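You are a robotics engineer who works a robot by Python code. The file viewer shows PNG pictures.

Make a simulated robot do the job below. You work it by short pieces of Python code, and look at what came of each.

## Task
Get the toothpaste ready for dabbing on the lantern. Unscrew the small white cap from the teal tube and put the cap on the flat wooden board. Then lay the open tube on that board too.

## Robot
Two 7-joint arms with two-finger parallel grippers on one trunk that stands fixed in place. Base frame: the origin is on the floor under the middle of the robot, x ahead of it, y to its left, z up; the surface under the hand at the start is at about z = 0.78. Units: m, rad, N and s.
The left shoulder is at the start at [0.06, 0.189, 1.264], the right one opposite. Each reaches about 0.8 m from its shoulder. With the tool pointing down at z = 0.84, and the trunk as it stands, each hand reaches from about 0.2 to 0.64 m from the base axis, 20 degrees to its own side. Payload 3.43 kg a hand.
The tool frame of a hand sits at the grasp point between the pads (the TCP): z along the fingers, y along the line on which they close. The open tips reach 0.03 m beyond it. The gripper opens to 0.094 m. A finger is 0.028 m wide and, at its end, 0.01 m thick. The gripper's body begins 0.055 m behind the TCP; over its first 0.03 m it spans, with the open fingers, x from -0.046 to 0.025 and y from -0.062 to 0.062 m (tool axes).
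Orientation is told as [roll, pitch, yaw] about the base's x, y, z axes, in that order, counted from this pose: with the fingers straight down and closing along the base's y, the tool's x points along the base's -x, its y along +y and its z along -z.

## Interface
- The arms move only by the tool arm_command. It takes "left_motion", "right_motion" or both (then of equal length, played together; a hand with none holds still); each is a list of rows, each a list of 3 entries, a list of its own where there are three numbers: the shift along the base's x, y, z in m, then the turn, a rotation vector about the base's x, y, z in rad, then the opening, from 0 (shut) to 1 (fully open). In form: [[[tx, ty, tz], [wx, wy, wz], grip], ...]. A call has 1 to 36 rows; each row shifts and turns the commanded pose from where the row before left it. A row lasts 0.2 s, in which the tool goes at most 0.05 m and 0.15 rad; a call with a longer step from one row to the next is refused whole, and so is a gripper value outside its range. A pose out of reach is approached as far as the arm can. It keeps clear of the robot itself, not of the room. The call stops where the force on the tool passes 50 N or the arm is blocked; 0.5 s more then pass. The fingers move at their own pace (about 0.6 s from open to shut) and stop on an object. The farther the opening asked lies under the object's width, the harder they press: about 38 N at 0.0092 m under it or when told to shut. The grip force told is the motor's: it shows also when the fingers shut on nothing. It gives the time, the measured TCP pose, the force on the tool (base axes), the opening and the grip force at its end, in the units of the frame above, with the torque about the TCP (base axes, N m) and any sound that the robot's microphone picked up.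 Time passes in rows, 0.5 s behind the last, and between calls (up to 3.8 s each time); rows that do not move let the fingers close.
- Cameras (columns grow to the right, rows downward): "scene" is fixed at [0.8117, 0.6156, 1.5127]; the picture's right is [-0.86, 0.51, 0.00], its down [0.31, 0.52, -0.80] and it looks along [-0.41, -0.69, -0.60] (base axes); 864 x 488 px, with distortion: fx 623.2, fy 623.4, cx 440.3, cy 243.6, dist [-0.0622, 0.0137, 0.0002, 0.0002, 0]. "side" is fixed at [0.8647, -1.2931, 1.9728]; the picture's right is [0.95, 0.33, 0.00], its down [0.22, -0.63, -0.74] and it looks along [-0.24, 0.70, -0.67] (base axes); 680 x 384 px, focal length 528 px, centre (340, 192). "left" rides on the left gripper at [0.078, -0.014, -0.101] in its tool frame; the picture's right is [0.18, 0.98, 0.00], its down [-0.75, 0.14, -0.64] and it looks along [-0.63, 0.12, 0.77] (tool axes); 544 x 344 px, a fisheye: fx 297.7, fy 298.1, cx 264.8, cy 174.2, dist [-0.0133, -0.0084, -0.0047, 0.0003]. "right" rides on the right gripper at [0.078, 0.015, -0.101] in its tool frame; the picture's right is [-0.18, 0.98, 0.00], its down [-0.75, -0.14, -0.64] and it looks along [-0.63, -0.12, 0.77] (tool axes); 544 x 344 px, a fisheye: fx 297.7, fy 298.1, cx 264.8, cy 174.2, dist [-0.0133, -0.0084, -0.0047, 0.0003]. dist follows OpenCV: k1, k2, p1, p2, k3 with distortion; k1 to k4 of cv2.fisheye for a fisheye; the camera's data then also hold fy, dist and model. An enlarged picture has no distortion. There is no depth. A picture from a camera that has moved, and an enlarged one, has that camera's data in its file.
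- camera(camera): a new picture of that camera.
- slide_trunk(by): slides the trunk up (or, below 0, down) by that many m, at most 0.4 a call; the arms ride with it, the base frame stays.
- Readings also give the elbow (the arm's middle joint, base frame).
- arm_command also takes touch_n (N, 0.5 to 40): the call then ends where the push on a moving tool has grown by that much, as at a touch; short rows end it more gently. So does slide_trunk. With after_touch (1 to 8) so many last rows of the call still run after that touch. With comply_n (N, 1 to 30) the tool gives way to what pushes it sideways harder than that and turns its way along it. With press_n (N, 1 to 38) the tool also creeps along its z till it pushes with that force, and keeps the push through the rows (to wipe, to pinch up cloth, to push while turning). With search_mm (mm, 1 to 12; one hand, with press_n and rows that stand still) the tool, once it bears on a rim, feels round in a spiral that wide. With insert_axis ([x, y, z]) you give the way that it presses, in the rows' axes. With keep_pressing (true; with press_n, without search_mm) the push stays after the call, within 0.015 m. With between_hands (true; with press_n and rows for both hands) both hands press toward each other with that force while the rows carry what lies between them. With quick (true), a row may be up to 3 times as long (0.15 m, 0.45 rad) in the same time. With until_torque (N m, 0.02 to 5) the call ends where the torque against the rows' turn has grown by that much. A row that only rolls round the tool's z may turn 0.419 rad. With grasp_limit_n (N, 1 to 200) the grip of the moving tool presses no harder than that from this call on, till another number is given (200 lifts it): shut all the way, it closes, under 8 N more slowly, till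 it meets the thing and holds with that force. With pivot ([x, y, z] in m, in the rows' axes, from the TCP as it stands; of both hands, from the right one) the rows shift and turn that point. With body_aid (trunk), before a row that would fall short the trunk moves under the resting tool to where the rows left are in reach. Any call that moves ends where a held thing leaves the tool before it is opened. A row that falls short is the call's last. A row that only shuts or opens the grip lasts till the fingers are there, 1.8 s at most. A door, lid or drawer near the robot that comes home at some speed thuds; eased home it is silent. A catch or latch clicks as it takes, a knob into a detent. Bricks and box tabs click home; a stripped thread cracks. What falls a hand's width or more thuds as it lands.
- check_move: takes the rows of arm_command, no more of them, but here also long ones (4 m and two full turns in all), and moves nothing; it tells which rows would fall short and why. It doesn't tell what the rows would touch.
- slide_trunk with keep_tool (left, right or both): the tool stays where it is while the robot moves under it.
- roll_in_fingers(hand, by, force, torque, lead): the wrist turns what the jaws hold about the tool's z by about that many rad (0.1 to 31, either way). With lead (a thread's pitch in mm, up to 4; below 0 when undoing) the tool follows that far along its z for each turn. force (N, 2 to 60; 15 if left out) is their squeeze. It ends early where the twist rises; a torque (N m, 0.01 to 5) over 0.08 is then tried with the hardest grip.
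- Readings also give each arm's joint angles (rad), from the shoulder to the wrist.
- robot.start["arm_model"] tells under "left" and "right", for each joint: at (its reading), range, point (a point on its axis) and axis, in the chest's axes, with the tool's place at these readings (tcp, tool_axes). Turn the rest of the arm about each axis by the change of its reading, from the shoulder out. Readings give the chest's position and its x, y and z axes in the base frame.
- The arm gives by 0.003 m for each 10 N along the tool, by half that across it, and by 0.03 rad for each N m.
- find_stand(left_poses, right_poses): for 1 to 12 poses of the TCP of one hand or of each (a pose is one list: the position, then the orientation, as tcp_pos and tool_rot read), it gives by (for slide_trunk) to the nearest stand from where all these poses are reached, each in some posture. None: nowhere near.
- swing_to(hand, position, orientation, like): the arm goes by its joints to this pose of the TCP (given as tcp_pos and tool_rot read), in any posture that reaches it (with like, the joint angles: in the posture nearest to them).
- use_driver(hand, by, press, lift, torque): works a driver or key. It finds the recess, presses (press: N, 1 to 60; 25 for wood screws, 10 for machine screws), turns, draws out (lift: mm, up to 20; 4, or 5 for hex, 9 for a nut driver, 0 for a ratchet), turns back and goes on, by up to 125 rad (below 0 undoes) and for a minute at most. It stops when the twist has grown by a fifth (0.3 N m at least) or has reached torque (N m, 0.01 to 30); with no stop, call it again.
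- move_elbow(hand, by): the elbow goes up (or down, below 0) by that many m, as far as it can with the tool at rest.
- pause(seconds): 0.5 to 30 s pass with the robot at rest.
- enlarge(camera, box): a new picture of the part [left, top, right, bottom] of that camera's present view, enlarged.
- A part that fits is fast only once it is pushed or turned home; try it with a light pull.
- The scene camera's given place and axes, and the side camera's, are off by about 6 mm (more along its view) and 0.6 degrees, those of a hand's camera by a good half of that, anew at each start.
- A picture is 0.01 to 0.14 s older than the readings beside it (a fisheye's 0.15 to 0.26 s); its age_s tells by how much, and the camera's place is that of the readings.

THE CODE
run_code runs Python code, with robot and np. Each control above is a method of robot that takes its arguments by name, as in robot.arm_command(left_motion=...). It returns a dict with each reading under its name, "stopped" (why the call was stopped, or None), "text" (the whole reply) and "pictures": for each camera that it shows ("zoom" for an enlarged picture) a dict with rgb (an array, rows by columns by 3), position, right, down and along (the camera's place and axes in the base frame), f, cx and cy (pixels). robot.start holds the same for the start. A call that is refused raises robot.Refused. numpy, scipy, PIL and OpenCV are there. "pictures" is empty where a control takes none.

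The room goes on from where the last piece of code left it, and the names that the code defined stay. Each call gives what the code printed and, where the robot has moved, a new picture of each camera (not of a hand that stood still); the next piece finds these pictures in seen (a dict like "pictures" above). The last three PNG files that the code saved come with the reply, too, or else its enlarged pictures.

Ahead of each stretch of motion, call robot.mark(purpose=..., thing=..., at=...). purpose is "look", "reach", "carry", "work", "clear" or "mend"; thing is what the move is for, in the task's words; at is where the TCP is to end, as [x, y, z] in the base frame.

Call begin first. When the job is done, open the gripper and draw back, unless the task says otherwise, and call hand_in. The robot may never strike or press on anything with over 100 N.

Request:
begin()

```text
The code runs in /workdir/runs/start0.
time: 0.0
left_tcp_pos: [0.3725, 0.364, 0.9916]
left_tool_rot: [0.0, 0.002, -0.001]
left_force: [0.0, -0.4, 0.4]
left_ft_torque: [-0.02, -0.01, -0.02]
left_finger_gap: 0.0941
left_grip_force: 0.0
left_joint angles: [0.513, 0.559, 0.51, 1.758, 0.0, 0.314, -0.513]
left_elbow: [0.2703, 0.3073, 1.4399]
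right_tcp_pos: [0.4073, -0.3645, 1.0131]
right_tool_rot: [0.001, 0.002, -0.001]
right_force: [-0.6, 0.3, 0.2]
right_ft_torque: [0.01, -0.02, 0.02]
right_finger_gap: 0.0937
right_grip_force: 0.1
right_joint angles: [0.469, 0.408, 0.78, 1.435, 0.0, 0.518, -0.469]
right_elbow: [0.258, -0.2889, 1.4375]
trunk travel left (down, up): [-0.836, 0.154]
chest position: [0.0019, 0.0002, 1.2643]
chest axes: [[1.0, -0.0002, -0.0016], [0.0002, 1.0, 0.0], [0.0016, 0.0, 1.0]]
at 0 s; pictures: scene, right, left, side
```

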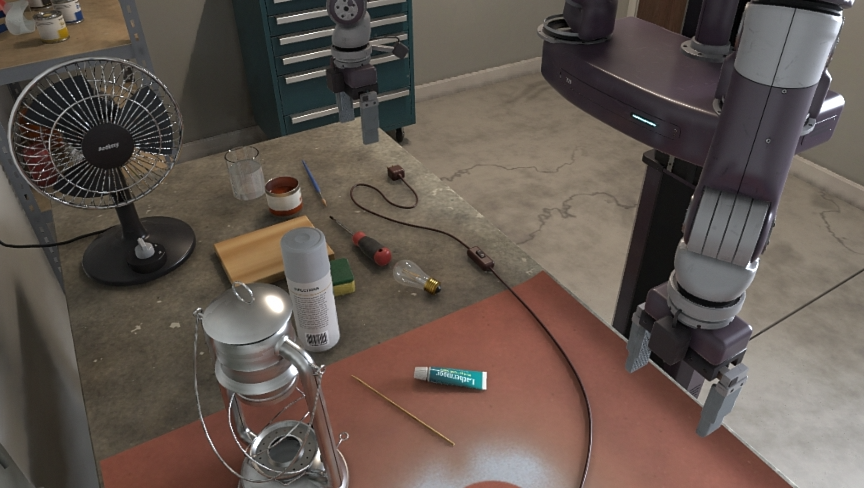

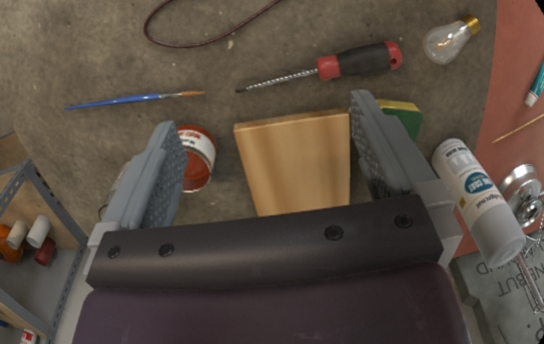

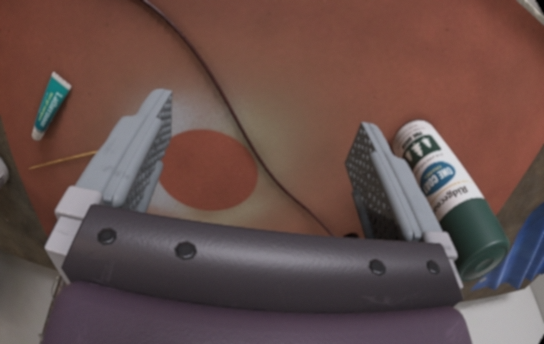

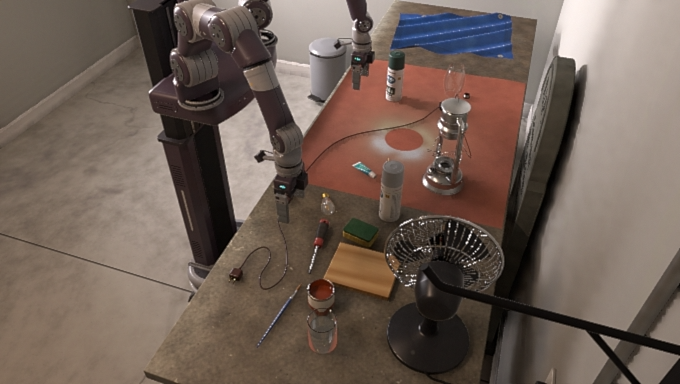

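```python
from PIL import Image
import cv2
print(robot.start.keys())
for k,p in robot.start['pictures'].items():
    print(k,{a:b for a,b in p.items() if a!='rgb'})
print(robot.start['arm_model'])
z1=robot.enlarge(camera='scene',box=[400,345,500,410]);print(z1['text'])
z2=robot.enlarge(camera='side',box=[335,150,395,190])
z3=robot.enlarge(camera='left',box=[10,60,110,150])
for z in (z1,z2,z3): print({a:(b if a!='rgb' else b.shape) for a,b in z['pictures']['zoom'].items()})
```

```text
dict_keys(['stopped', 'text', 'time', 'left_tcp_pos', 'left_tool_rot', 'left_force', 'left_ft_torque', 'left_finger_gap', 'left_grip_force', 'left_joint angles', 'left_elbow', 'right_tcp_pos', 'right_tool_rot', 'right_force', 'right_ft_torque', 'right_finger_gap', 'right_grip_force', 'right_joint angles', 'right_elbow', 'trunk travel left (down, up)', 'chest position', 'chest axes', 'pictures', 'arm_model'])
scene {'position': array([0.8117, 0.6156, 1.5127]), 'right': array([-0.8589,  0.5121,  0.    ]), 'down': array([ 0.3078,  0.5162, -0.7992]), 'along': array([-0.4093, -0.6865, -0.601 ]), 'f': 623.2, 'cx': 440.3, 'cy': 243.6, 'fy': 623.4, 'dist': array([-0.0622,  0.0137,  0.0002,  0.0002,  0.    ]), 'model': 'radial', 'age_s': 0.04}
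right {'position': array([ 0.3292, -0.3489,  1.1135]), 'right': array([ 0.1854,  0.9826, -0.0012]), 'down': array([ 0.7544, -0.1416,  0.641 ]), 'along': array([ 0.6296, -0.1198, -0.7676]), 'f': 297.7, 'cx': 264.8, 'cy': 174.2, 'fy': 298.1, 'dist': array([-0.0133, -0.0084, -0.0047,  0.0003]), 'model': 'fisheye', 'age_s': 0.246}
left {'position': array([0.2951, 0.3497, 1.0937]), 'right': array([-0.1847,  0.9828, -0.    ]), 'down': array([0.7537, 0.1416, 0.6418]), 'along': array([ 0.6307,  0.1185, -0.7669]), 'f': 297.7, 'cx': 264.8, 'cy': 174.2, 'fy': 298.1, 'dist': array([-0.0133, -0.0084, -0.0047,  0.0003]), 'model': 'fisheye', 'age_s': 0.205}
side {'position': array([ 0.8647, -1.2931,  1.9728]), 'right': array([0.9453, 0.3261, 0.    ]), 'down': array([ 0.218 , -0.6319, -0.7438]), 'along': array([-0.2426,  0.7031, -0.6684]), 'f': 527.5, 'cx': 340.0, 'cy': 192.0, 'age_s': 0.05}
{'left': {'at': [0.51313, 0.55903, 0.51033, 1.7579, 0.00087, 0.31364, -0.51382], 'range': [[-2.25147, 2.25147], [-0.31416, 2.70526], [-0.45379, 1.65806], [0.03491, 2.56563], [-2.86234, 2.86234], [-2.00713, 0.95993], [-3.00197, 3.00197]], 'point': [[0.0581, 0.1888, -0.0995], [0.058, 0.1888, 0.0005], [0.1311, 0.2301, 0.1352], [0.2668, 0.3066, 0.1813], [0.319, 0.336, 0.1098], [0.3688, 0.3639, -0.065], [0.369, 0.3639, -0.135]], 'axis': [[-0.0016, 0.0, 1.0], [-0.4909, 0.8712, -0.0008], [-0.4909, 0.8712, -0.0008], [-0.4909, 0.8712, -0.0008], [-0.2709, -0.1518, 0.9506], [-0.4916, 0.8708, -0.001], [-0.0023, -0.0001, 1.0]], 'slides': [False, False, False, False, False, False, False], 'tcp': [0.3693, 0.3639, -0.27], 'tool_axes': [[-1.0, 0.0, -0.0023], [0.0, 1.0, 0.0001], [0.0023, 0.0001, -1.0]]}, 'right': {'at': [0.46949, 0.40928, 0.77964, 1.43484, 0.00017, 0.51766, -0.46932], 'range': [[-2.25147, 2.25147], [-0.31416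, 2.70526], [-0.45379, 1.65806], [0.03491, 2.56563], [-2.86234, 2.86234], [-2.00713, 0.95993], [-3.00197, 3.00197]], 'point': [[0.0581, -0.1889, -0.0995], [0.058, -0.1889, 0.0005], [0.1141, -0.2175, 0.1462], [0.2569, -0.29, 0.1735], [0.3221, -0.323, 0.1155], [0.4036, -0.3642, -0.0442], [0.4037, -0.3642, -0.1142]], 'axis': [[0.0016, 0.0, -1.0], [0.4524, 0.8918, 0.0008], [0.4524, 0.8918, 0.0008], [0.4524, 0.8918, 0.0008], [0.4429, -0.224, -0.8681], [0.4526, 0.8917, 0.0009], [0.0019, 0.0, -1.0]], 'slides': [False, False, False, False, False, False, False], 'tcp': [0.404, -0.3642, -0.2492], 'tool_axes': [[-1.0, 0.0003, -0.0019], [0.0003, 1.0, 0.0], [0.0019, 0.0, -1.0]]}}
7.42 times; it has an f, cx and cy of its own
{'position': array([0.8117, 0.6156, 1.5127]), 'right': array([-0.8589,  0.5121,  0.    ]), 'down': array([ 0.3078,  0.5162, -0.7992]), 'along': array([-0.4093, -0.6865, -0.601 ]), 'f': 4622.2, 'cx': 359.7, 'cy': -753.4, 'age_s': 0.04, 'rgb': (486, 864, 3)}
{'position': array([ 0.8647, -1.2931,  1.9728]), 'right': array([0.9453, 0.3261, 0.    ]), 'down': array([ 0.218 , -0.6319, -0.7438]), 'along': array([-0.2426,  0.7031, -0.6684]), 'f': 5064.2, 'cx': 100.0, 'cy': 403.2, 'age_s': 0.05, 'rgb': (384, 680, 3)}
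{'position': array([0.2951, 0.3497, 1.0937]), 'right': array([-0.1847,  0.9828, -0.    ]), 'down': array([0.7537, 0.1416, 0.6418]), 'along': array([ 0.6307,  0.1185, -0.7669]), 'f': 750.2, 'cx': 976.8, 'cy': 524.3, 'age_s': 0.205, 'rgb': (544, 544, 3)}
at 0 s; pictures: 002_zoom.png, 003_zoom.png, 004_zoom.png
```

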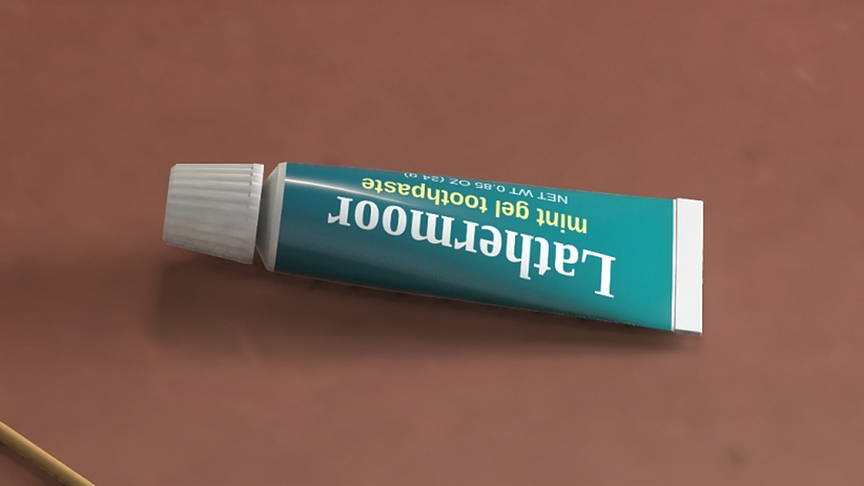

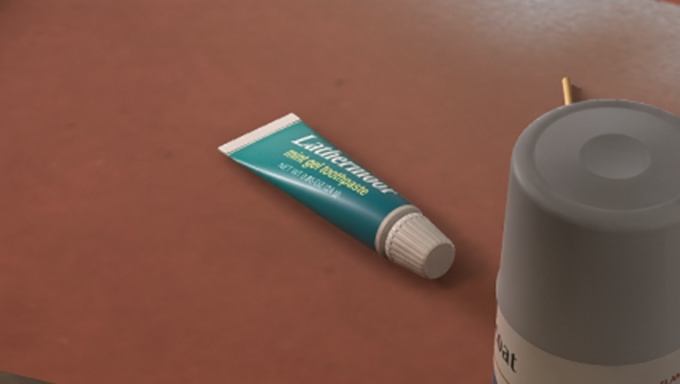

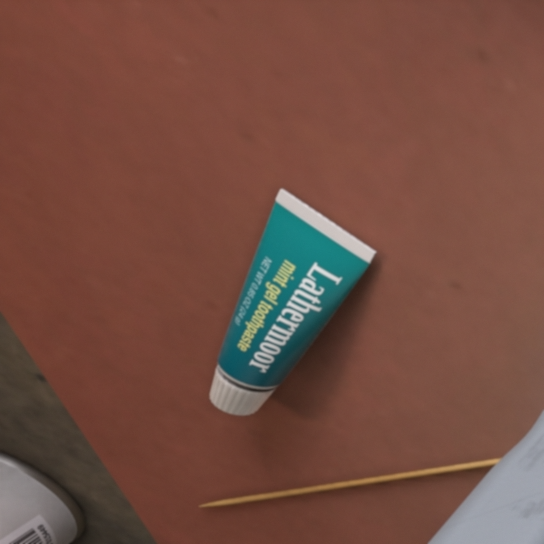

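```python
def ray(p,u,v):
    fy=p.get('fy',p['f'])
    K=np.array([[p['f'],0,p['cx']],[0,fy,p['cy']],[0,0,1.]])
    pt=np.array([[[u,v]]],float)
    if p.get('model')=='fisheye': x,y=cv2.fisheye.undistortPoints(pt,K,np.array(p['dist']))[0,0]
    elif p.get('model')=='radial': x,y=cv2.undistortPoints(pt,K,np.array(p['dist']))[0,0]
    else: x,y=(u-p['cx'])/p['f'],(v-p['cy'])/fy
    d=x*np.array(p['right'])+y*np.array(p['down'])+np.array(p['along'])
    return np.array(p['position']),d/np.linalg.norm(d)
def tri(*obs):
    A=np.zeros((3,3));b=np.zeros(3);rs=[ray(*o) for o in obs]
    for o,d in rs:
        M=np.eye(3)-np.outer(d,d);A+=M;b+=M@o
    X=np.linalg.solve(A,b)
    return X.round(4),[round(float(np.linalg.norm(np.cross(X-o,d))),4) for o,d in rs]
def onz(p,u,v,z):
    o,d=ray(p,u,v);return (o+d*(z-o[2])/d[2]).round(4)
def proj(p,X):
    X=np.atleast_2d(X)-p['position'];c=np.stack([X@p['right'],X@p['down'],X@p['along']],1)
    fy=p.get('fy',p['f']);K=np.array([[p['f'],0,p['cx']],[0,fy,p['cy']],[0,0,1.]])
    if p.get('model')=='fisheye': return cv2.fisheye.projectPoints(c[None],np.zeros(3),np.zeros(3),K,np.array(p['dist']))[0][0]
    return cv2.projectPoints(c,np.zeros(3),np.zeros(3),K,np.array(p.get('dist',np.zeros(5))))[0][:,0]
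Z1,Z2,Z3=[z['pictures']['zoom'] for z in (z1,z2,z3)]
print('crimp A',tri((Z1,703,201),(Z2,218,149),(Z3,281,188)))
print('crimp B',tri((Z1,702,333),(Z2,294,113),(Z3,377,252)))
print('cap end',tri((Z1,166,203),(Z2,439,261)))
print('neck',tri((Z1,262,215),(Z2,402,234),(Z3,245,384)))
for z in (.78,.785,.79):
  print(z,onz(Z1,703,201,z),onz(Z2,218,149,z),onz(Z3,281,188,z))
  print(z,onz(Z1,702,333,z),onz(Z2,294,113,z),onz(Z3,377,252,z))
for z in (.785,.79,.795): print(z,onz(Z1,166,203,z),onz(Z2,439,261,z),onz(Z3,233,400,z))
b1=robot.enlarge(camera='scene',box=[200,190,380,310])['pictures']['zoom']
b2=robot.enlarge(camera='side',box=[300,210,420,310])['pictures']['zoom']
b3=robot.enlarge(camera='right',box=[180,70,440,230])['pictures']['zoom']
```

```text
crimp A (array([0.4279, 0.1028, 0.7885]), [0.0032, 0.0025, 0.0014])
crimp B (array([0.4478, 0.1316, 0.7891]), [0.0034, 0.0029, 0.0011])
cap end (array([0.5256, 0.0555, 0.798 ]), [0.0025, 0.0025])
neck (array([0.5115, 0.0663, 0.8002]), [0.0039, 0.0029, 0.0042])
0.78 [0.42   0.0973 0.78  ] [0.4271 0.1102 0.78  ] [0.4332 0.0949 0.78  ]
0.78 [0.4396 0.1259 0.78  ] [0.4475 0.1399 0.78  ] [0.4535 0.1242 0.78  ]
0.785 [0.4227 0.1008 0.785 ] [0.4289 0.1043 0.785 ] [0.431 0.099 0.785]
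0.785 [0.4422 0.1292 0.785 ] [0.4492 0.1339 0.785 ] [0.451  0.1278 0.785 ]
0.79 [0.4253 0.1044 0.79  ] [0.4308 0.0984 0.79  ] [0.4288 0.103  0.79  ]
0.79 [0.4447 0.1326 0.79  ] [0.451  0.1279 0.79  ] [0.4484 0.1314 0.79  ]
0.785 [0.5177 0.0448 0.785 ] [0.5245 0.0693 0.785 ] [0.5386 0.0388 0.785 ]
0.79 [0.5197 0.0487 0.79  ] [0.526  0.0635 0.79  ] [0.5347 0.0439 0.79  ]
0.795 [0.5217 0.0526 0.795 ] [0.5274 0.0578 0.795 ] [0.5308 0.0489 0.795 ]
at 0 s; pictures: 005_zoom.png, 006_zoom.png, 007_zoom.png
```

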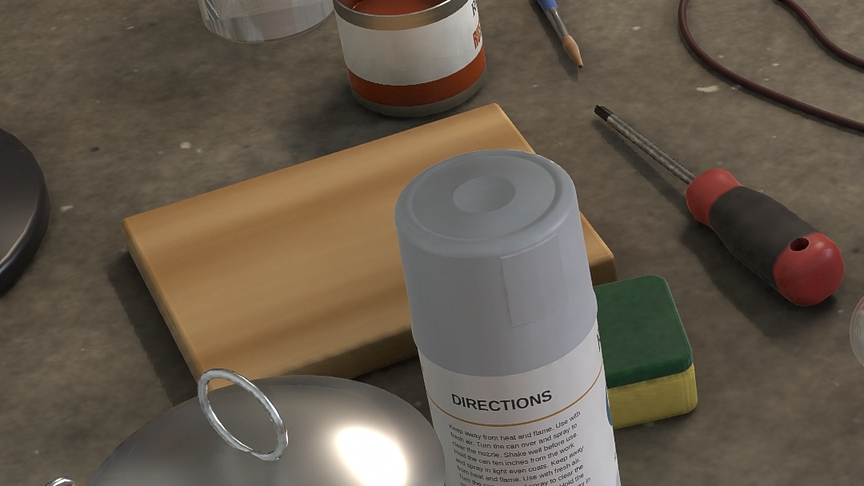

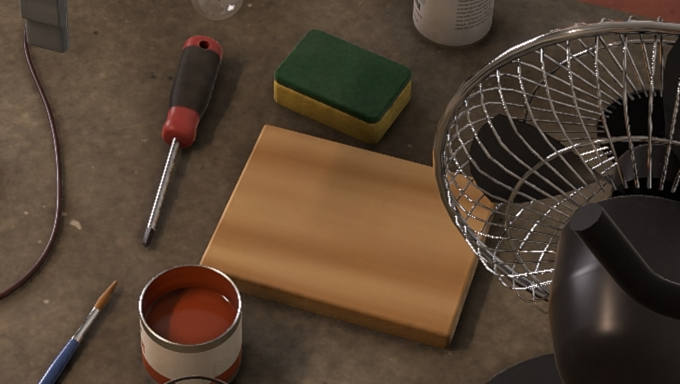

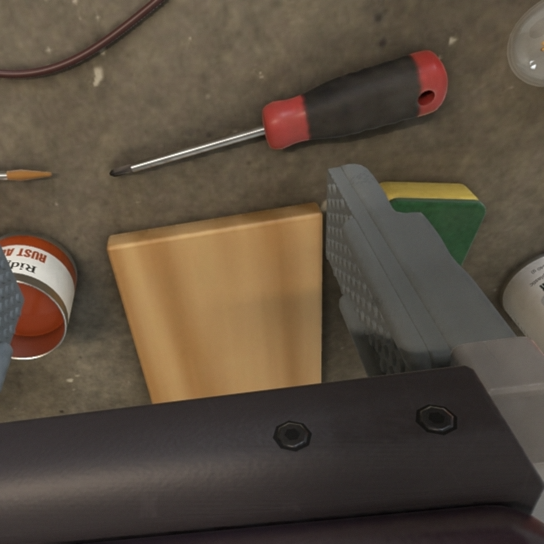

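```python
S=robot.start['pictures']
print('board near-right',tri((b1,497,103),(b2,201,262),(b3,108,246)))
print('board near-left',tri((b1,613,256),(b2,266,126),(b3,322,212)))
print('board far-right',tri((b1,123,220),(b2,451,320)))
print('board far-left',onz(b1,200,385,.802))
print('screwdriver tip',tri((b1,597,109),(b2,146,244),(b3,111,174)))
print('brush tip',tri((b1,581,67),(b2,116,282),(b3,54,174)))
print('can top',tri((b1,484,195),(Z2,615,155)))
print('lantern top',tri((S['scene'],243,297),(S['side'],456,101)))
print('green can top',onz(S['side'],394,96,.78))
print('fan hub',tri((S['scene'],108,146),(S['side'],445,250)))
print('bulb',tri((S['scene'],408,273),(S['side'],329,207),(S['right'],443,44)))
print('skewer tip',tri((S['scene'],351,376),(Z3,199,506)))
print('paint tin',tri((S['scene'],282,185),(S['side'],321,288)))
print('glass',tri((S['scene'],241,155),(S['side'],322,320)))
Image.fromarray(S['scene']['rgb']).resize((1728,976),Image.LANCZOS).save('a.png')
Image.fromarray(S['side']['rgb']).resize((1700,960),Image.LANCZOS).save('b.png')
```

```text
board near-right (array([ 0.5125, -0.4203,  0.8002]), [0.0005, 0.0031, 0.0033])
board near-left (array([ 0.5129, -0.2763,  0.7986]), [0.0014, 0.0034, 0.0029])
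board far-right (array([ 0.7014, -0.4119,  0.8047]), [0.0004, 0.0004])
board far-left [ 0.7029 -0.2789  0.802 ]
screwdriver tip (array([ 0.4656, -0.4078,  0.7884]), [0.0006, 0.0015, 0.0017])
brush tip (array([ 0.4582, -0.446 ,  0.7884]), [0.0007, 0.0005, 0.0008])
can top (array([ 0.6179, -0.0959,  0.9873]), [0.0017, 0.0017])
lantern top (array([0.747 , 0.1265, 1.1056]), [0.0015, 0.0015])
green can top [0.4496 0.6123 0.78  ]
fan hub (array([ 0.8235, -0.4261,  1.0417]), [0.0034, 0.0034])
bulb (array([ 0.4278, -0.1493,  0.804 ]), [0.0046, 0.0058, 0.0061])
skewer tip (array([0.6048, 0.0039, 0.7909]), [0.0026, 0.0026])
paint tin (array([ 0.5328, -0.4846,  0.8452]), [0.0005, 0.0005])
glass (array([ 0.5791, -0.5971,  0.8755]), [0.0013, 0.0013])
at 0 s; pictures: a.png, b.png
```

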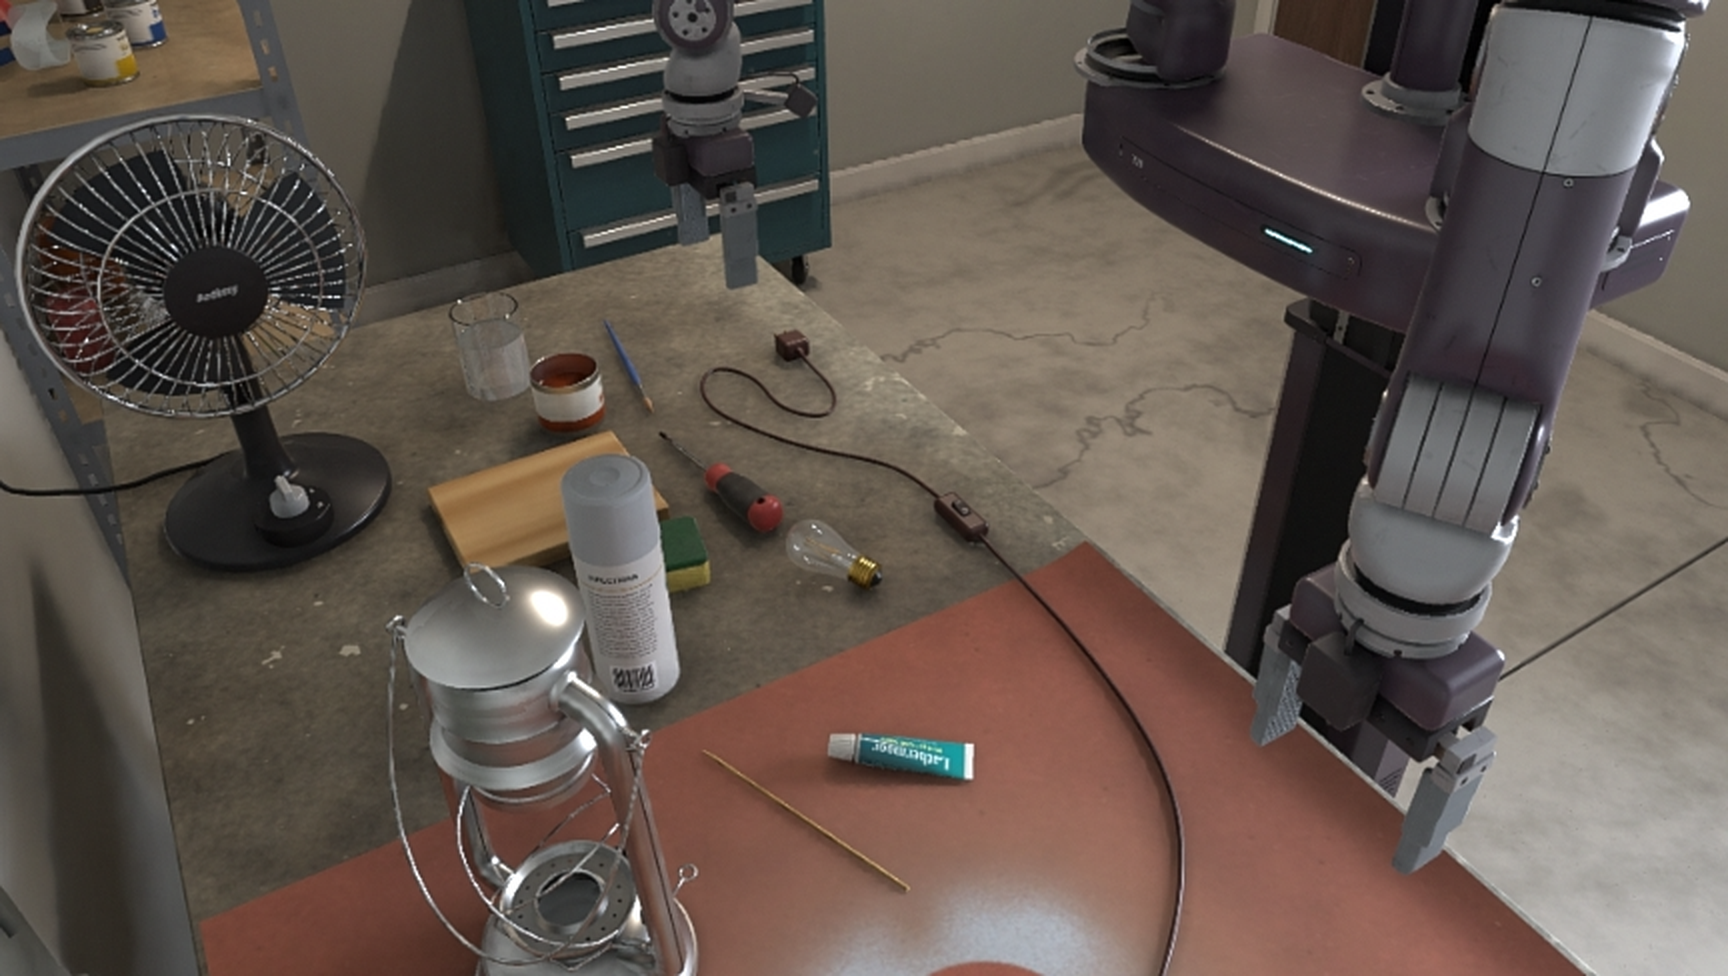

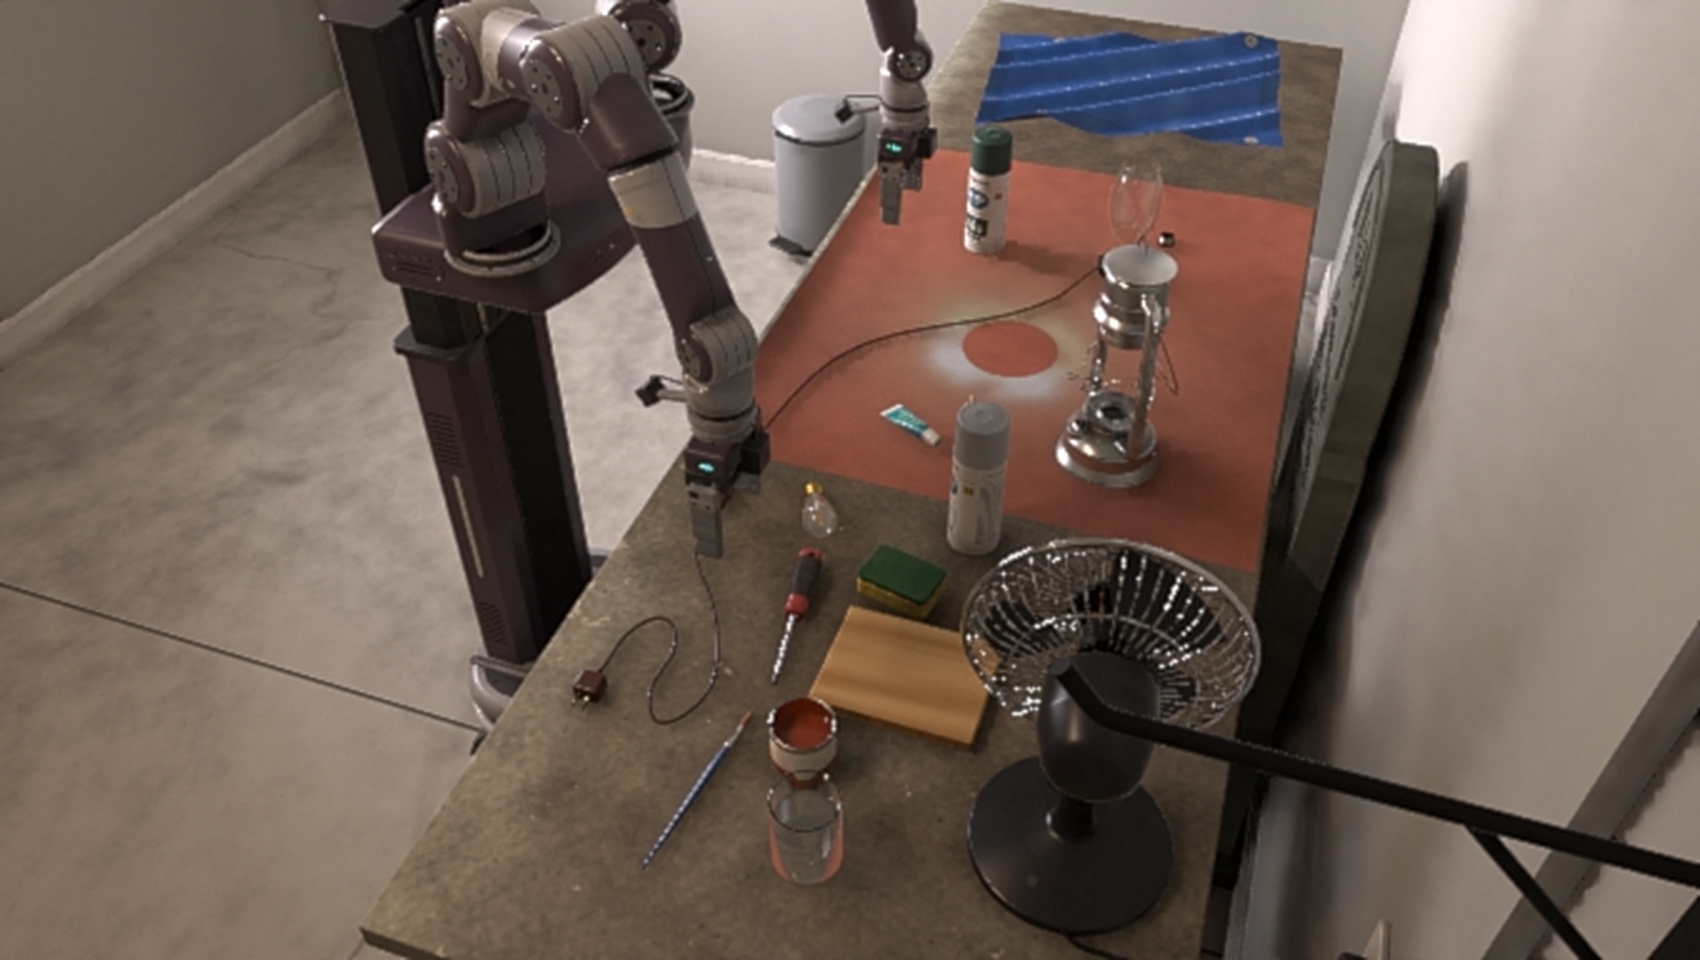

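```python
f1=robot.enlarge(camera='scene',box=[610,290,780,445])['pictures']['zoom']
f2=robot.enlarge(camera='side',box=[240,135,330,230])['pictures']['zoom']
f3=robot.enlarge(camera='scene',box=[310,30,420,150])['pictures']['zoom']
print('table edge',onz(S['scene'],544,271,.785),onz(S['scene'],790,486,.785),onz(S['side'],146,371,.785))
print('chest corner',tri((S['scene'],542,66),(S['side'],213,124)))
from scipy.spatial.transform import Rotation as Rot
from scipy.optimize import least_squares
AM=robot.start['arm_model']
R0=np.diag([-1.,1,-1])
def fk(side,q,chest=np.array([0.0019,0.0002,1.2643])):
    m=AM[side];T=np.eye(4);pts=[]
    for i in range(7):
        a=np.array(m['axis'][i]);a/=np.linalg.norm(a);p=np.array(m['point'][i])
        pts.append(T[:3,:3]@p+T[:3,3]+chest)
        R=Rot.from_rotvec(a*(q[i]-m['at'][i])).as_matrix();E=np.eye(4);E[:3,:3]=R;E[:3,3]=p-R@p;T=T@E
    return T[:3,:3]@np.array(m['tcp'])+T[:3,3]+chest,T[:3,:3]@np.array(m['tool_axes']).T,np.array(pts)
def ik(side,P,R,q0=None,dz=0):
    m=AM[side];q0=np.array(m['at'] if q0 is None else q0);rg=np.array(m['range']);ch=np.array([0.0019,0.0002,1.2643+dz])
    def f(q):
        p,r,_=fk(side,q,ch);return np.r_[(p-P)*10,Rot.from_matrix(r@R.T).as_rotvec()*2,(q-q0)*.005]
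    s=least_squares(f,np.clip(q0,rg[:,0]+.051,rg[:,1]-.051),bounds=(rg[:,0]+.05,rg[:,1]-.05))
    return s.x.round(2),round(np.linalg.norm(s.fun[:3])/10,4),round(np.linalg.norm(s.fun[3:6])/2,3)
def rpy2R(r): return Rot.from_euler('xyz',r).as_matrix()@R0
def R2rpy(R): return Rot.from_matrix(R@R0.T).as_euler('xyz')
for th in (20,25,30,35):
  R=rpy2R([0,-np.radians(th),np.radians(-46)]);P=np.array([.545,-.31,.808])-R[:,2]*.033
  print(th,P.round(3),[ik('left',P,R,dz=dz)[1:] for dz in (-.1,-.15,-.2,-.25)],robot.find_stand(left_poses=[list(P)+list(R2rpy(R))])['text'])
for th in (35,40,45,50):
  R=rpy2R([0,-np.radians(th),np.radians(-46)]);P=np.array([.575,-.34,.813])-R[:,2]*.02
  print(th,P.round(3),[ik('left',P,R,dz=dz)[1:] for dz in (-.1,-.15,-.2,-.25)],robot.find_stand(left_poses=[list(P)+list(R2rpy(R))])['text'])
```

```text
table edge [ 0.1953 -0.046   0.785 ] [0.1937 0.4693 0.785 ] [ 0.1987 -0.8174  0.785 ]
chest corner (array([ 0.1043, -0.2162,  1.1002]), [0.0007, 0.0007])
20 [ 0.537 -0.302  0.839] [(np.float64(0.0208), np.float64(0.084)), (np.float64(0.0148), np.float64(0.064)), (np.float64(0.0112), np.float64(0.061)), (np.float64(0.0112), np.float64(0.073))] by: None
25 [ 0.535 -0.3    0.838] [(np.float64(0.0112), np.float64(0.043)), (np.float64(0.0049), np.float64(0.021)), (np.float64(0.0016), np.float64(0.008)), (np.float64(0.0019), np.float64(0.011))] by: None
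30 [ 0.534 -0.298  0.837] [(np.float64(0.0016), np.float64(0.006)), (np.float64(0.0), np.float64(0.0)), (np.float64(0.0), np.float64(0.0)), (np.float64(0.0), np.float64(0.0))] by: None
35 [ 0.532 -0.296  0.835] [(np.float64(0.0), np.float64(0.0)), (np.float64(0.0), np.float64(0.0)), (np.float64(0.0), np.float64(0.0)), (np.float64(0.0), np.float64(0.0))] by: -0.2
35 [ 0.567 -0.332  0.829] [(np.float64(0.0282), np.float64(0.08)), (np.float64(0.0184), np.float64(0.06)), (np.float64(0.0124), np.float64(0.045)), (np.float64(0.0095), np.float64(0.038))] by: None
40 [ 0.566 -0.331  0.828] [(np.float64(0.0209), np.float64(0.107)), (np.float64(0.0101), np.float64(0.03)), (np.float64(0.0035), np.float64(0.012)), (np.float64(0.0004), np.float64(0.001))] by: None
45 [ 0.565 -0.33   0.827] [(np.float64(0.0146), np.float64(0.071)), (np.float64(0.0073), np.float64(0.065)), (np.float64(0.0055), np.float64(0.065)), (np.float64(0.0), np.float64(0.0))] by: None
50 [ 0.564 -0.329  0.826] [(np.float64(0.008), np.float64(0.013)), (np.float64(0.0028), np.float64(0.028)), (np.float64(0.0021), np.float64(0.027)), (np.float64(0.0025), np.float64(0.035))] by: None
at 0 s; pictures: scene, side, 008_zoom.png, 009_zoom.png, 010_zoom.png
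```

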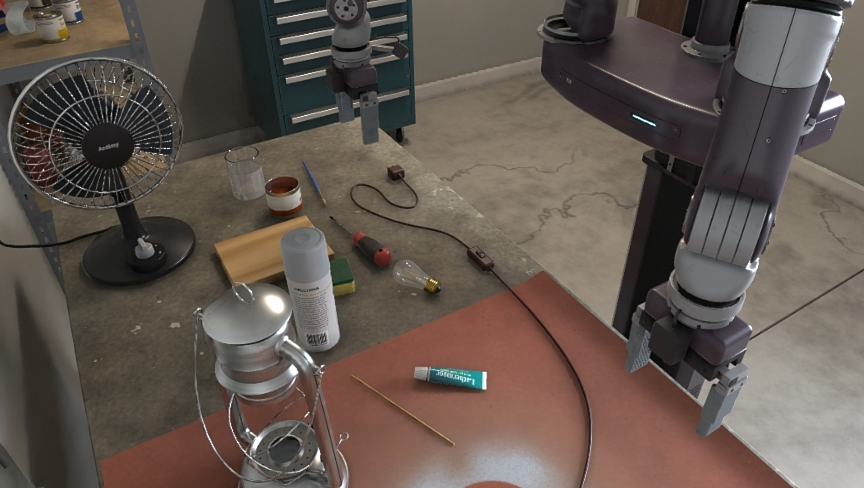

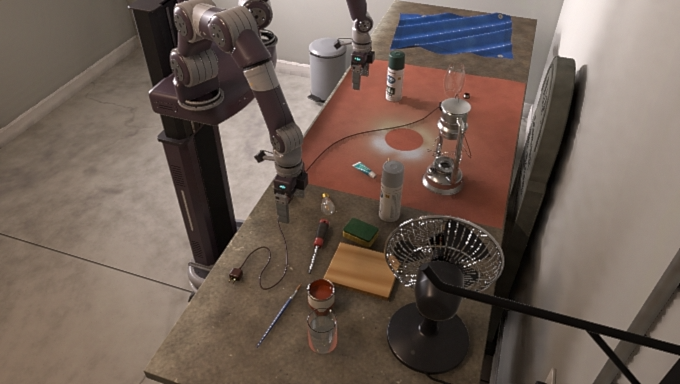

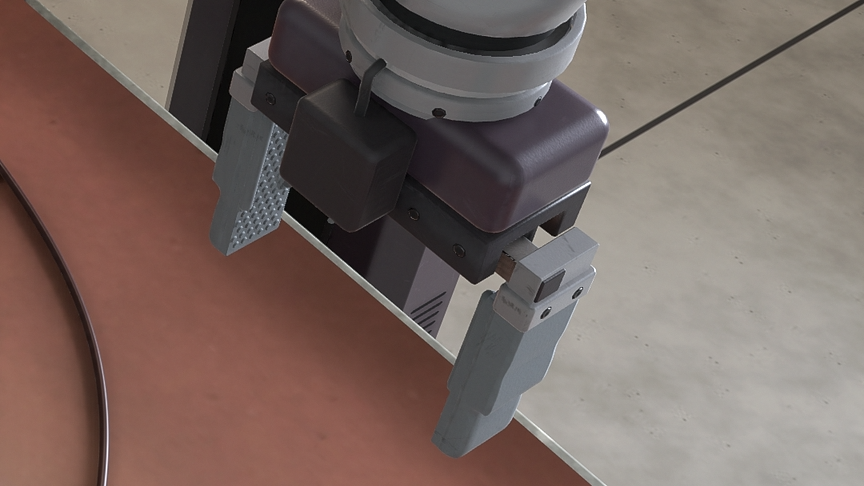

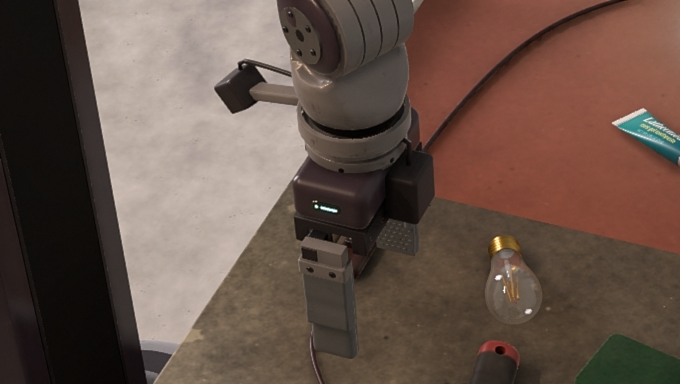

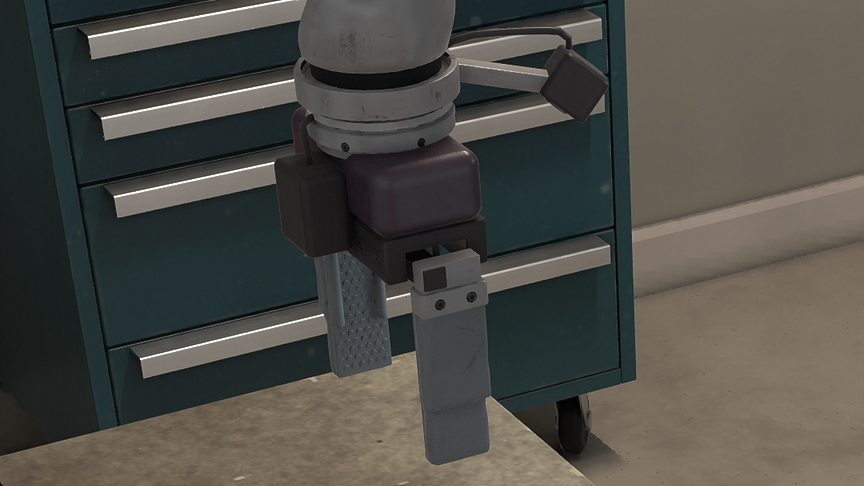

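```python
for c in ([.535,-.298],[.54,-.304]):
 for th in (22,26,28,30,32):
  out=[]
  for roll in (0,90,-90):
    R=rpy2R([0,-np.radians(th),np.radians(-46)])@Rot.from_euler('z',roll,degrees=True).as_matrix();P=np.array(c+[.808])-R[:,2]*.034
    out.append(robot.find_stand(left_poses=[list(P)+list(R2rpy(R))])['text'])
  print(c,th,out,ik('left',P,rpy2R([0,-np.radians(th),np.radians(-46)]),dz=-.2))
g1=robot.enlarge(camera='right',box=[90,100,220,240])['pictures']['zoom']
g2=robot.enlarge(camera='left',box=[320,105,470,255])['pictures']['zoom']
g3=robot.enlarge(camera='scene',box=[325,80,390,148])['pictures']['zoom']
```

```text
[0.535, -0.298] 22 ['by: None', 'by: None', 'by: None'] (array([-0.8 ,  1.53, -0.17,  0.49,  0.  ,  0.91, -0.01]), np.float64(0.0), np.float64(0.0))
[0.535, -0.298] 26 ['by: None', 'by: None', 'by: None'] (array([-0.8 ,  1.33, -0.01,  0.7 ,  0.01,  0.67, -0.01]), np.float64(0.0), np.float64(0.0))
[0.535, -0.298] 28 ['by: None', 'by: None', 'by: None'] (array([-0.8 ,  1.28,  0.03,  0.76,  0.01,  0.58, -0.01]), np.float64(0.0), np.float64(0.0))
[0.535, -0.298] 30 ['by: -0.2', 'by: -0.2', 'by: -0.2'] (array([-0.8 ,  1.23,  0.07,  0.82,  0.01,  0.5 , -0.01]), np.float64(0.0), np.float64(0.0))
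[0.535, -0.298] 32 ['by: -0.2', 'by: -0.2', 'by: -0.2'] (array([-0.8 ,  1.2 ,  0.1 ,  0.87,  0.01,  0.42, -0.01]), np.float64(0.0), np.float64(0.0))
[0.54, -0.304] 22 ['by: None', 'by: None', 'by: None'] (array([-0.8 ,  1.58, -0.21,  0.47,  0.  ,  0.91, -0.01]), np.float64(0.0034), np.float64(0.019))
[0.54, -0.304] 26 ['by: None', 'by: None', 'by: None'] (array([-0.8 ,  1.42, -0.06,  0.6 ,  0.  ,  0.74, -0.01]), np.float64(0.0), np.float64(0.0))
[0.54, -0.304] 28 ['by: None', 'by: None', 'by: None'] (array([-0.8 ,  1.34, -0.01,  0.69,  0.01,  0.63, -0.01]), np.float64(0.0), np.float64(0.0))
[0.54, -0.304] 30 ['by: None', 'by: None', 'by: None'] (array([-0.8 ,  1.29,  0.03,  0.75,  0.01,  0.54, -0.01]), np.float64(0.0), np.float64(0.0))
[0.54, -0.304] 32 ['by: -0.2', 'by: -0.2', 'by: -0.2'] (array([-0.8 ,  1.25,  0.06,  0.81,  0.01,  0.46, -0.01]), np.float64(0.0), np.float64(0.0))
at 0 s; pictures: scene, side, 050_zoom.png, 051_zoom.png, 052_zoom.png
```

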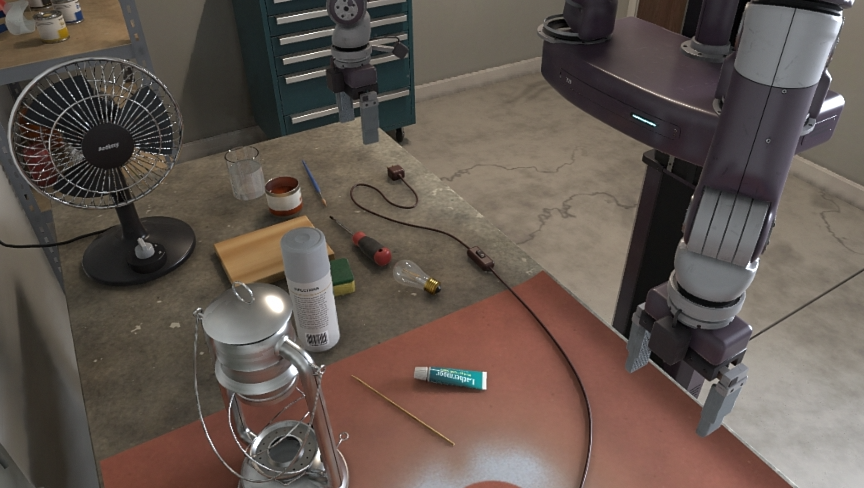

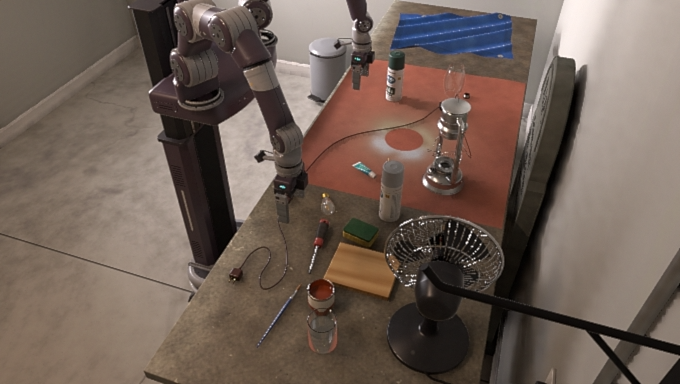

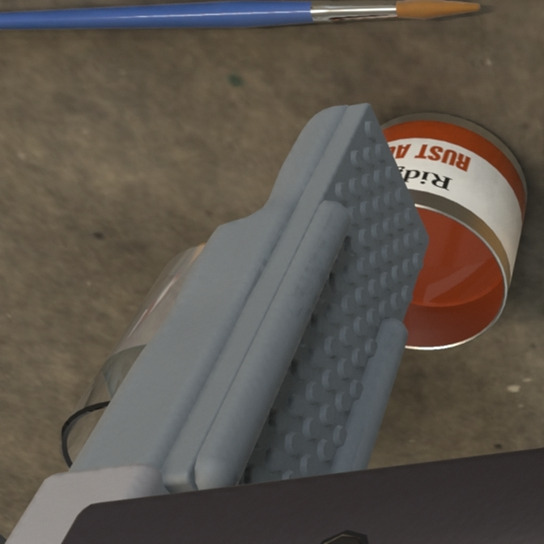

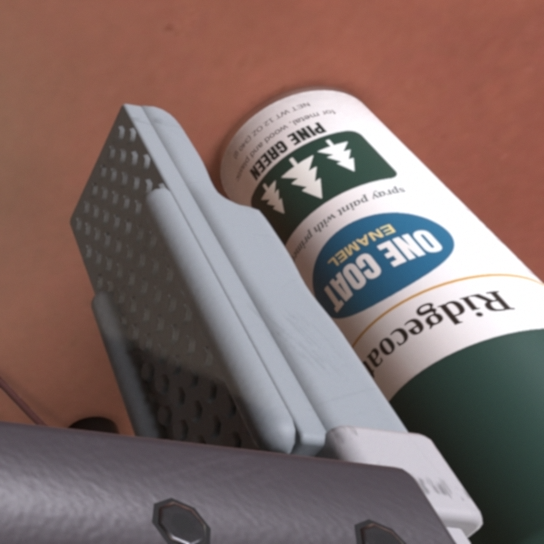

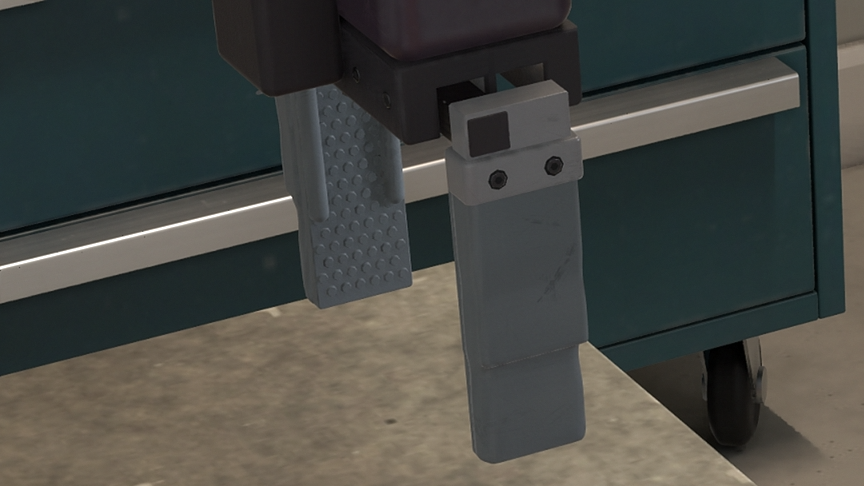

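```python
def present(C,el,az):
    el,az=np.radians([el,az]);RR=rpy2R([0,-el,az]);a=-RR[:,0]
    PR=np.array(C)-RR@np.array([-.02,0,.02])
    zl=-a;xl=np.array([-1.,0,0]);xl=xl-zl*(xl@zl);xl/=np.linalg.norm(xl);RL=np.stack([xl,np.cross(zl,xl),zl],1)
    PL=np.array(C)+a*.037
    return PR,RR,PL,RL,a
for C in ([.38,0,.95],[.38,0,1.02],[.42,0,1.02],[.38,-.05,1.02],[.42,-.05,1.05]):
  for el,az in ((45,90),(45,110),(35,90),(55,90),(45,75)):
    PR,RR,PL,RL,a=present(C,el,az)
    r=ik('right',PR,RR);l=ik('left',PL,RL)
    print(C,el,az,r[0],r[2],l[0],l[2])
```

```text
[0.38, 0, 0.95] 45 90 [-0.05  0.3   1.61  0.84  1.24  0.84 -2.6 ] 0.0 [-0.06  0.48  1.04  1.43  1.43  0.79 -1.29] 0.0
[0.38, 0, 0.95] 45 110 [-0.07  0.74  0.86  1.23  1.04  0.91 -2.76] 0.0 [-0.11  0.1   1.53  1.3   1.81  0.71 -1.53] 0.0
[0.38, 0, 0.95] 35 90 [-0.13  0.18  1.61  0.91  1.11  0.69 -2.41] 0.0 [ 0.01  0.93  0.38  1.85  1.57  0.91 -1.59] 0.05
[0.38, 0, 0.95] 55 90 [-0.    0.63  1.1   1.26  1.46  0.91 -2.95] 0.058 [-0.16  0.35  1.1   1.42  1.33  0.62 -1.09] 0.0
[0.38, 0, 0.95] 45 75 [-0.08  0.2   1.61  1.09  1.66  0.73 -2.8 ] 0.0 [-0.06  0.71  0.72  1.47  1.15  0.86 -1.06] 0.0
[0.38, 0, 1.02] 45 90 [-0.05  0.    1.6   1.03  1.15  0.89 -2.46] 0.0 [-0.06  0.3   0.91  1.63  1.34  0.81 -1.16] 0.0
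[0.38, 0, 1.02] 45 110 [-0.07  0.72  0.46  1.65  1.04  0.91 -2.76] 0.0 [-0.11 -0.12  1.4   1.54  1.67  0.69 -1.35] 0.0
[0.38, 0, 1.02] 35 90 [-0.13 -0.07  1.56  1.1   0.99  0.75 -2.25] 0.0 [ 0.01  1.01 -0.2   2.3   1.53  0.91 -1.52] 0.051
[0.38, 0, 1.02] 55 90 [-0.    0.54  0.79  1.66  1.46  0.91 -2.95] 0.058 [-0.16  0.23  0.89  1.65  1.21  0.65 -0.94] 0.0
[0.38, 0, 1.02] 45 75 [-0.08 -0.13  1.61  1.27  1.49  0.73 -2.58] 0.0 [-0.06  0.53  0.63  1.63  1.08  0.91 -0.94] 0.0
[0.42, 0, 1.02] 45 90 [-0.04  0.2   1.43  0.95  1.11  0.91 -2.41] 0.0 [-0.05  0.45  0.76  1.56  1.26  0.83 -1.06] 0.0
[0.42, 0, 1.02] 45 110 [-0.07  1.11 -0.21  1.89  1.01  0.91 -2.71] 0.026 [-0.09  0.06  1.25  1.46  1.61  0.69 -1.28] 0.0
[0.42, 0, 1.02] 35 90 [-0.12  0.13  1.39  1.02  0.95  0.78 -2.21] 0.0 [ 0.    1.04 -0.21  2.15  1.46  0.91 -1.37] 0.06
[0.42, 0, 1.02] 55 90 [-0.    0.94  0.13  1.92  1.46  0.91 -2.95] 0.058 [-0.14  0.4   0.73  1.59  1.13  0.68 -0.85] 0.0
[0.42, 0, 1.02] 45 75 [-0.07 -0.01  1.61  1.05  1.37  0.75 -2.41] 0.0 [-0.06  1.02 -0.21  1.96  1.06  0.91 -0.93] 0.006
[0.38, -0.05, 1.02] 45 90 [ 0.11  0.12  1.39  1.21  1.1   0.91 -2.6 ] 0.0 [-0.21  0.29  0.95  1.57  1.44  0.77 -1.1 ] 0.0
[0.38, -0.05, 1.02] 45 110 [ 0.06  0.93  0.06  1.9   0.96  0.91 -2.85] 0.0 [-0.29 -0.17  1.5   1.42  1.76  0.62 -1.25] 0.0
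[0.38, -0.05, 1.02] 35 90 [ 0.02 -0.05  1.49  1.17  0.93  0.79 -2.36] 0.0 [-0.14  0.47  0.79  1.69  1.57  0.91 -1.32] 0.036
[0.38, -0.05, 1.02] 55 90 [ 0.14  0.6   0.68  1.72  1.32  0.91 -2.95] 0.079 [-0.3   0.24  0.91  1.59  1.27  0.61 -0.85] 0.0
[0.38, -0.05, 1.02] 45 75 [ 0.1  -0.12  1.61  1.27  1.34  0.8  -2.59] 0.0 [-0.2   0.53  0.65  1.58  1.17  0.87 -0.89] 0.0
[0.42, -0.05, 1.05] 45 90 [ 0.1   0.35  0.93  1.43  1.1   0.91 -2.58] 0.0 [-0.19  0.39  0.73  1.57  1.31  0.8  -0.94] 0.0
[0.42, -0.05, 1.05] 45 110 [ 0.04  1.   -0.21  1.97  0.92  0.91 -2.72] 0.074 [-0.25 -0.02  1.25  1.45  1.63  0.62 -1.12] 0.0
[0.42, -0.05, 1.05] 35 90 [ 0.02  0.09  1.27  1.18  0.87  0.85 -2.26] 0.0 [-0.13  0.95 -0.2   2.15  1.53  0.91 -1.28] 0.04
[0.42, -0.05, 1.05] 55 90 [ 0.13  1.02 -0.21  2.16  1.34  0.91 -2.94] 0.084 [-0.27  0.37  0.65  1.61  1.12  0.66 -0.69] 0.0
[0.42, -0.05, 1.05] 45 75 [ 0.09 -0.13  1.61  1.09  1.18  0.85 -2.35] 0.0 [-0.18  0.94 -0.18  1.94  1.1   0.91 -0.81] 0.002
at 0 s; pictures: none, as the robot has not moved
```

```python
for C in ([.45,0.05,1.0],[.46,.06,1.02],[.47,.065,1.04]):
    PR,RR,PL,RL,a=present(C,89.9,32)
    r=ik('right',PR,RR,q0=[-.55,.6,1,1.6,0,-1.4,0]);l=ik('left',PL,RL)
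    print(C,r[0],r[2],l[0],l[2])
ST=dict(robot.start)
def upd(r,show=True):
    ST.update({k:v for k,v in r.items() if k!='pictures'})
    if show: print(r['text'])
    return r
def pose(h): return np.array(ST[h+'_tcp_pos'],float),rpy2R(ST[h+'_tool_rot'])
def ease(s): return s*s*(3-2*s)
def rows_from(poses,grips):
    out=[]
    for (p0,r0),(p1,r1),g in zip(poses[:-1],poses[1:],grips):
        out.append([[float(x) for x in p1-p0],[float(x) for x in Rot.from_matrix(r1@r0.T).as_rotvec()],float(g)])
    return out
def bez(pts,s):
    pts=[np.array(p,float) for p in pts]
    while len(pts)>1: pts=[a*(1-s)+b*s for a,b in zip(pts[:-1],pts[1:])]
    return pts[0]
def path(h,P,R,n,g0,g1=None,via=(),start=None):
    p0,r0=pose(h) if start is None else start
    g1=g0 if g1 is None else g1
    w=Rot.from_matrix(R@r0.T).as_rotvec();ss=[ease(i/n) for i in range(n+1)]
    return rows_from([(bez([p0,*via,P],s),Rot.from_rotvec(w*s).as_matrix()@r0) for s in ss],[g0+(g1-g0)*s for s in ss[1:]])
def mx(rows): return max(np.linalg.norm(r[0]) for r in rows),max(np.linalg.norm(r[1]) for r in rows)
d=np.array([.818,-.576,0]);G=np.array([.5265,.055,0])-d*.038
print(G)
rows=path('right',[G[0],G[1],.885],rpy2R([0,0,np.radians(-35.2)]),16,1,.6,via=[[G[0]-.01,G[1]-.02,1.0]])
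print(mx(rows),robot.check_move(right_motion=rows+[[[0,0,-.07],[0,0,0],.6]])['text'])
```

```text
[0.45, 0.05, 1.0] [-0.54  0.96  1.08  1.31 -0.02 -1.78 -0.  ] 0.0 [-0.34  0.61  0.38  1.6   0.    0.56  0.34] 0.0
[0.46, 0.06, 1.02] [-0.55  0.89  1.07  1.35 -0.   -1.74  0.  ] 0.0 [-0.31  0.59  0.36  1.59  0.    0.62  0.31] 0.0
[0.47, 0.065, 1.04] [-0.55  0.82  1.06  1.39 -0.01 -1.7  -0.  ] 0.0 [-0.29  0.57  0.33  1.56  0.    0.68  0.29] 0.0
[0.495416 0.076888 0.      ]
(np.float64(0.05399635288720992), np.float64(0.05720290000575445)) every row is in reach
at 0 s; pictures: scene, side
```

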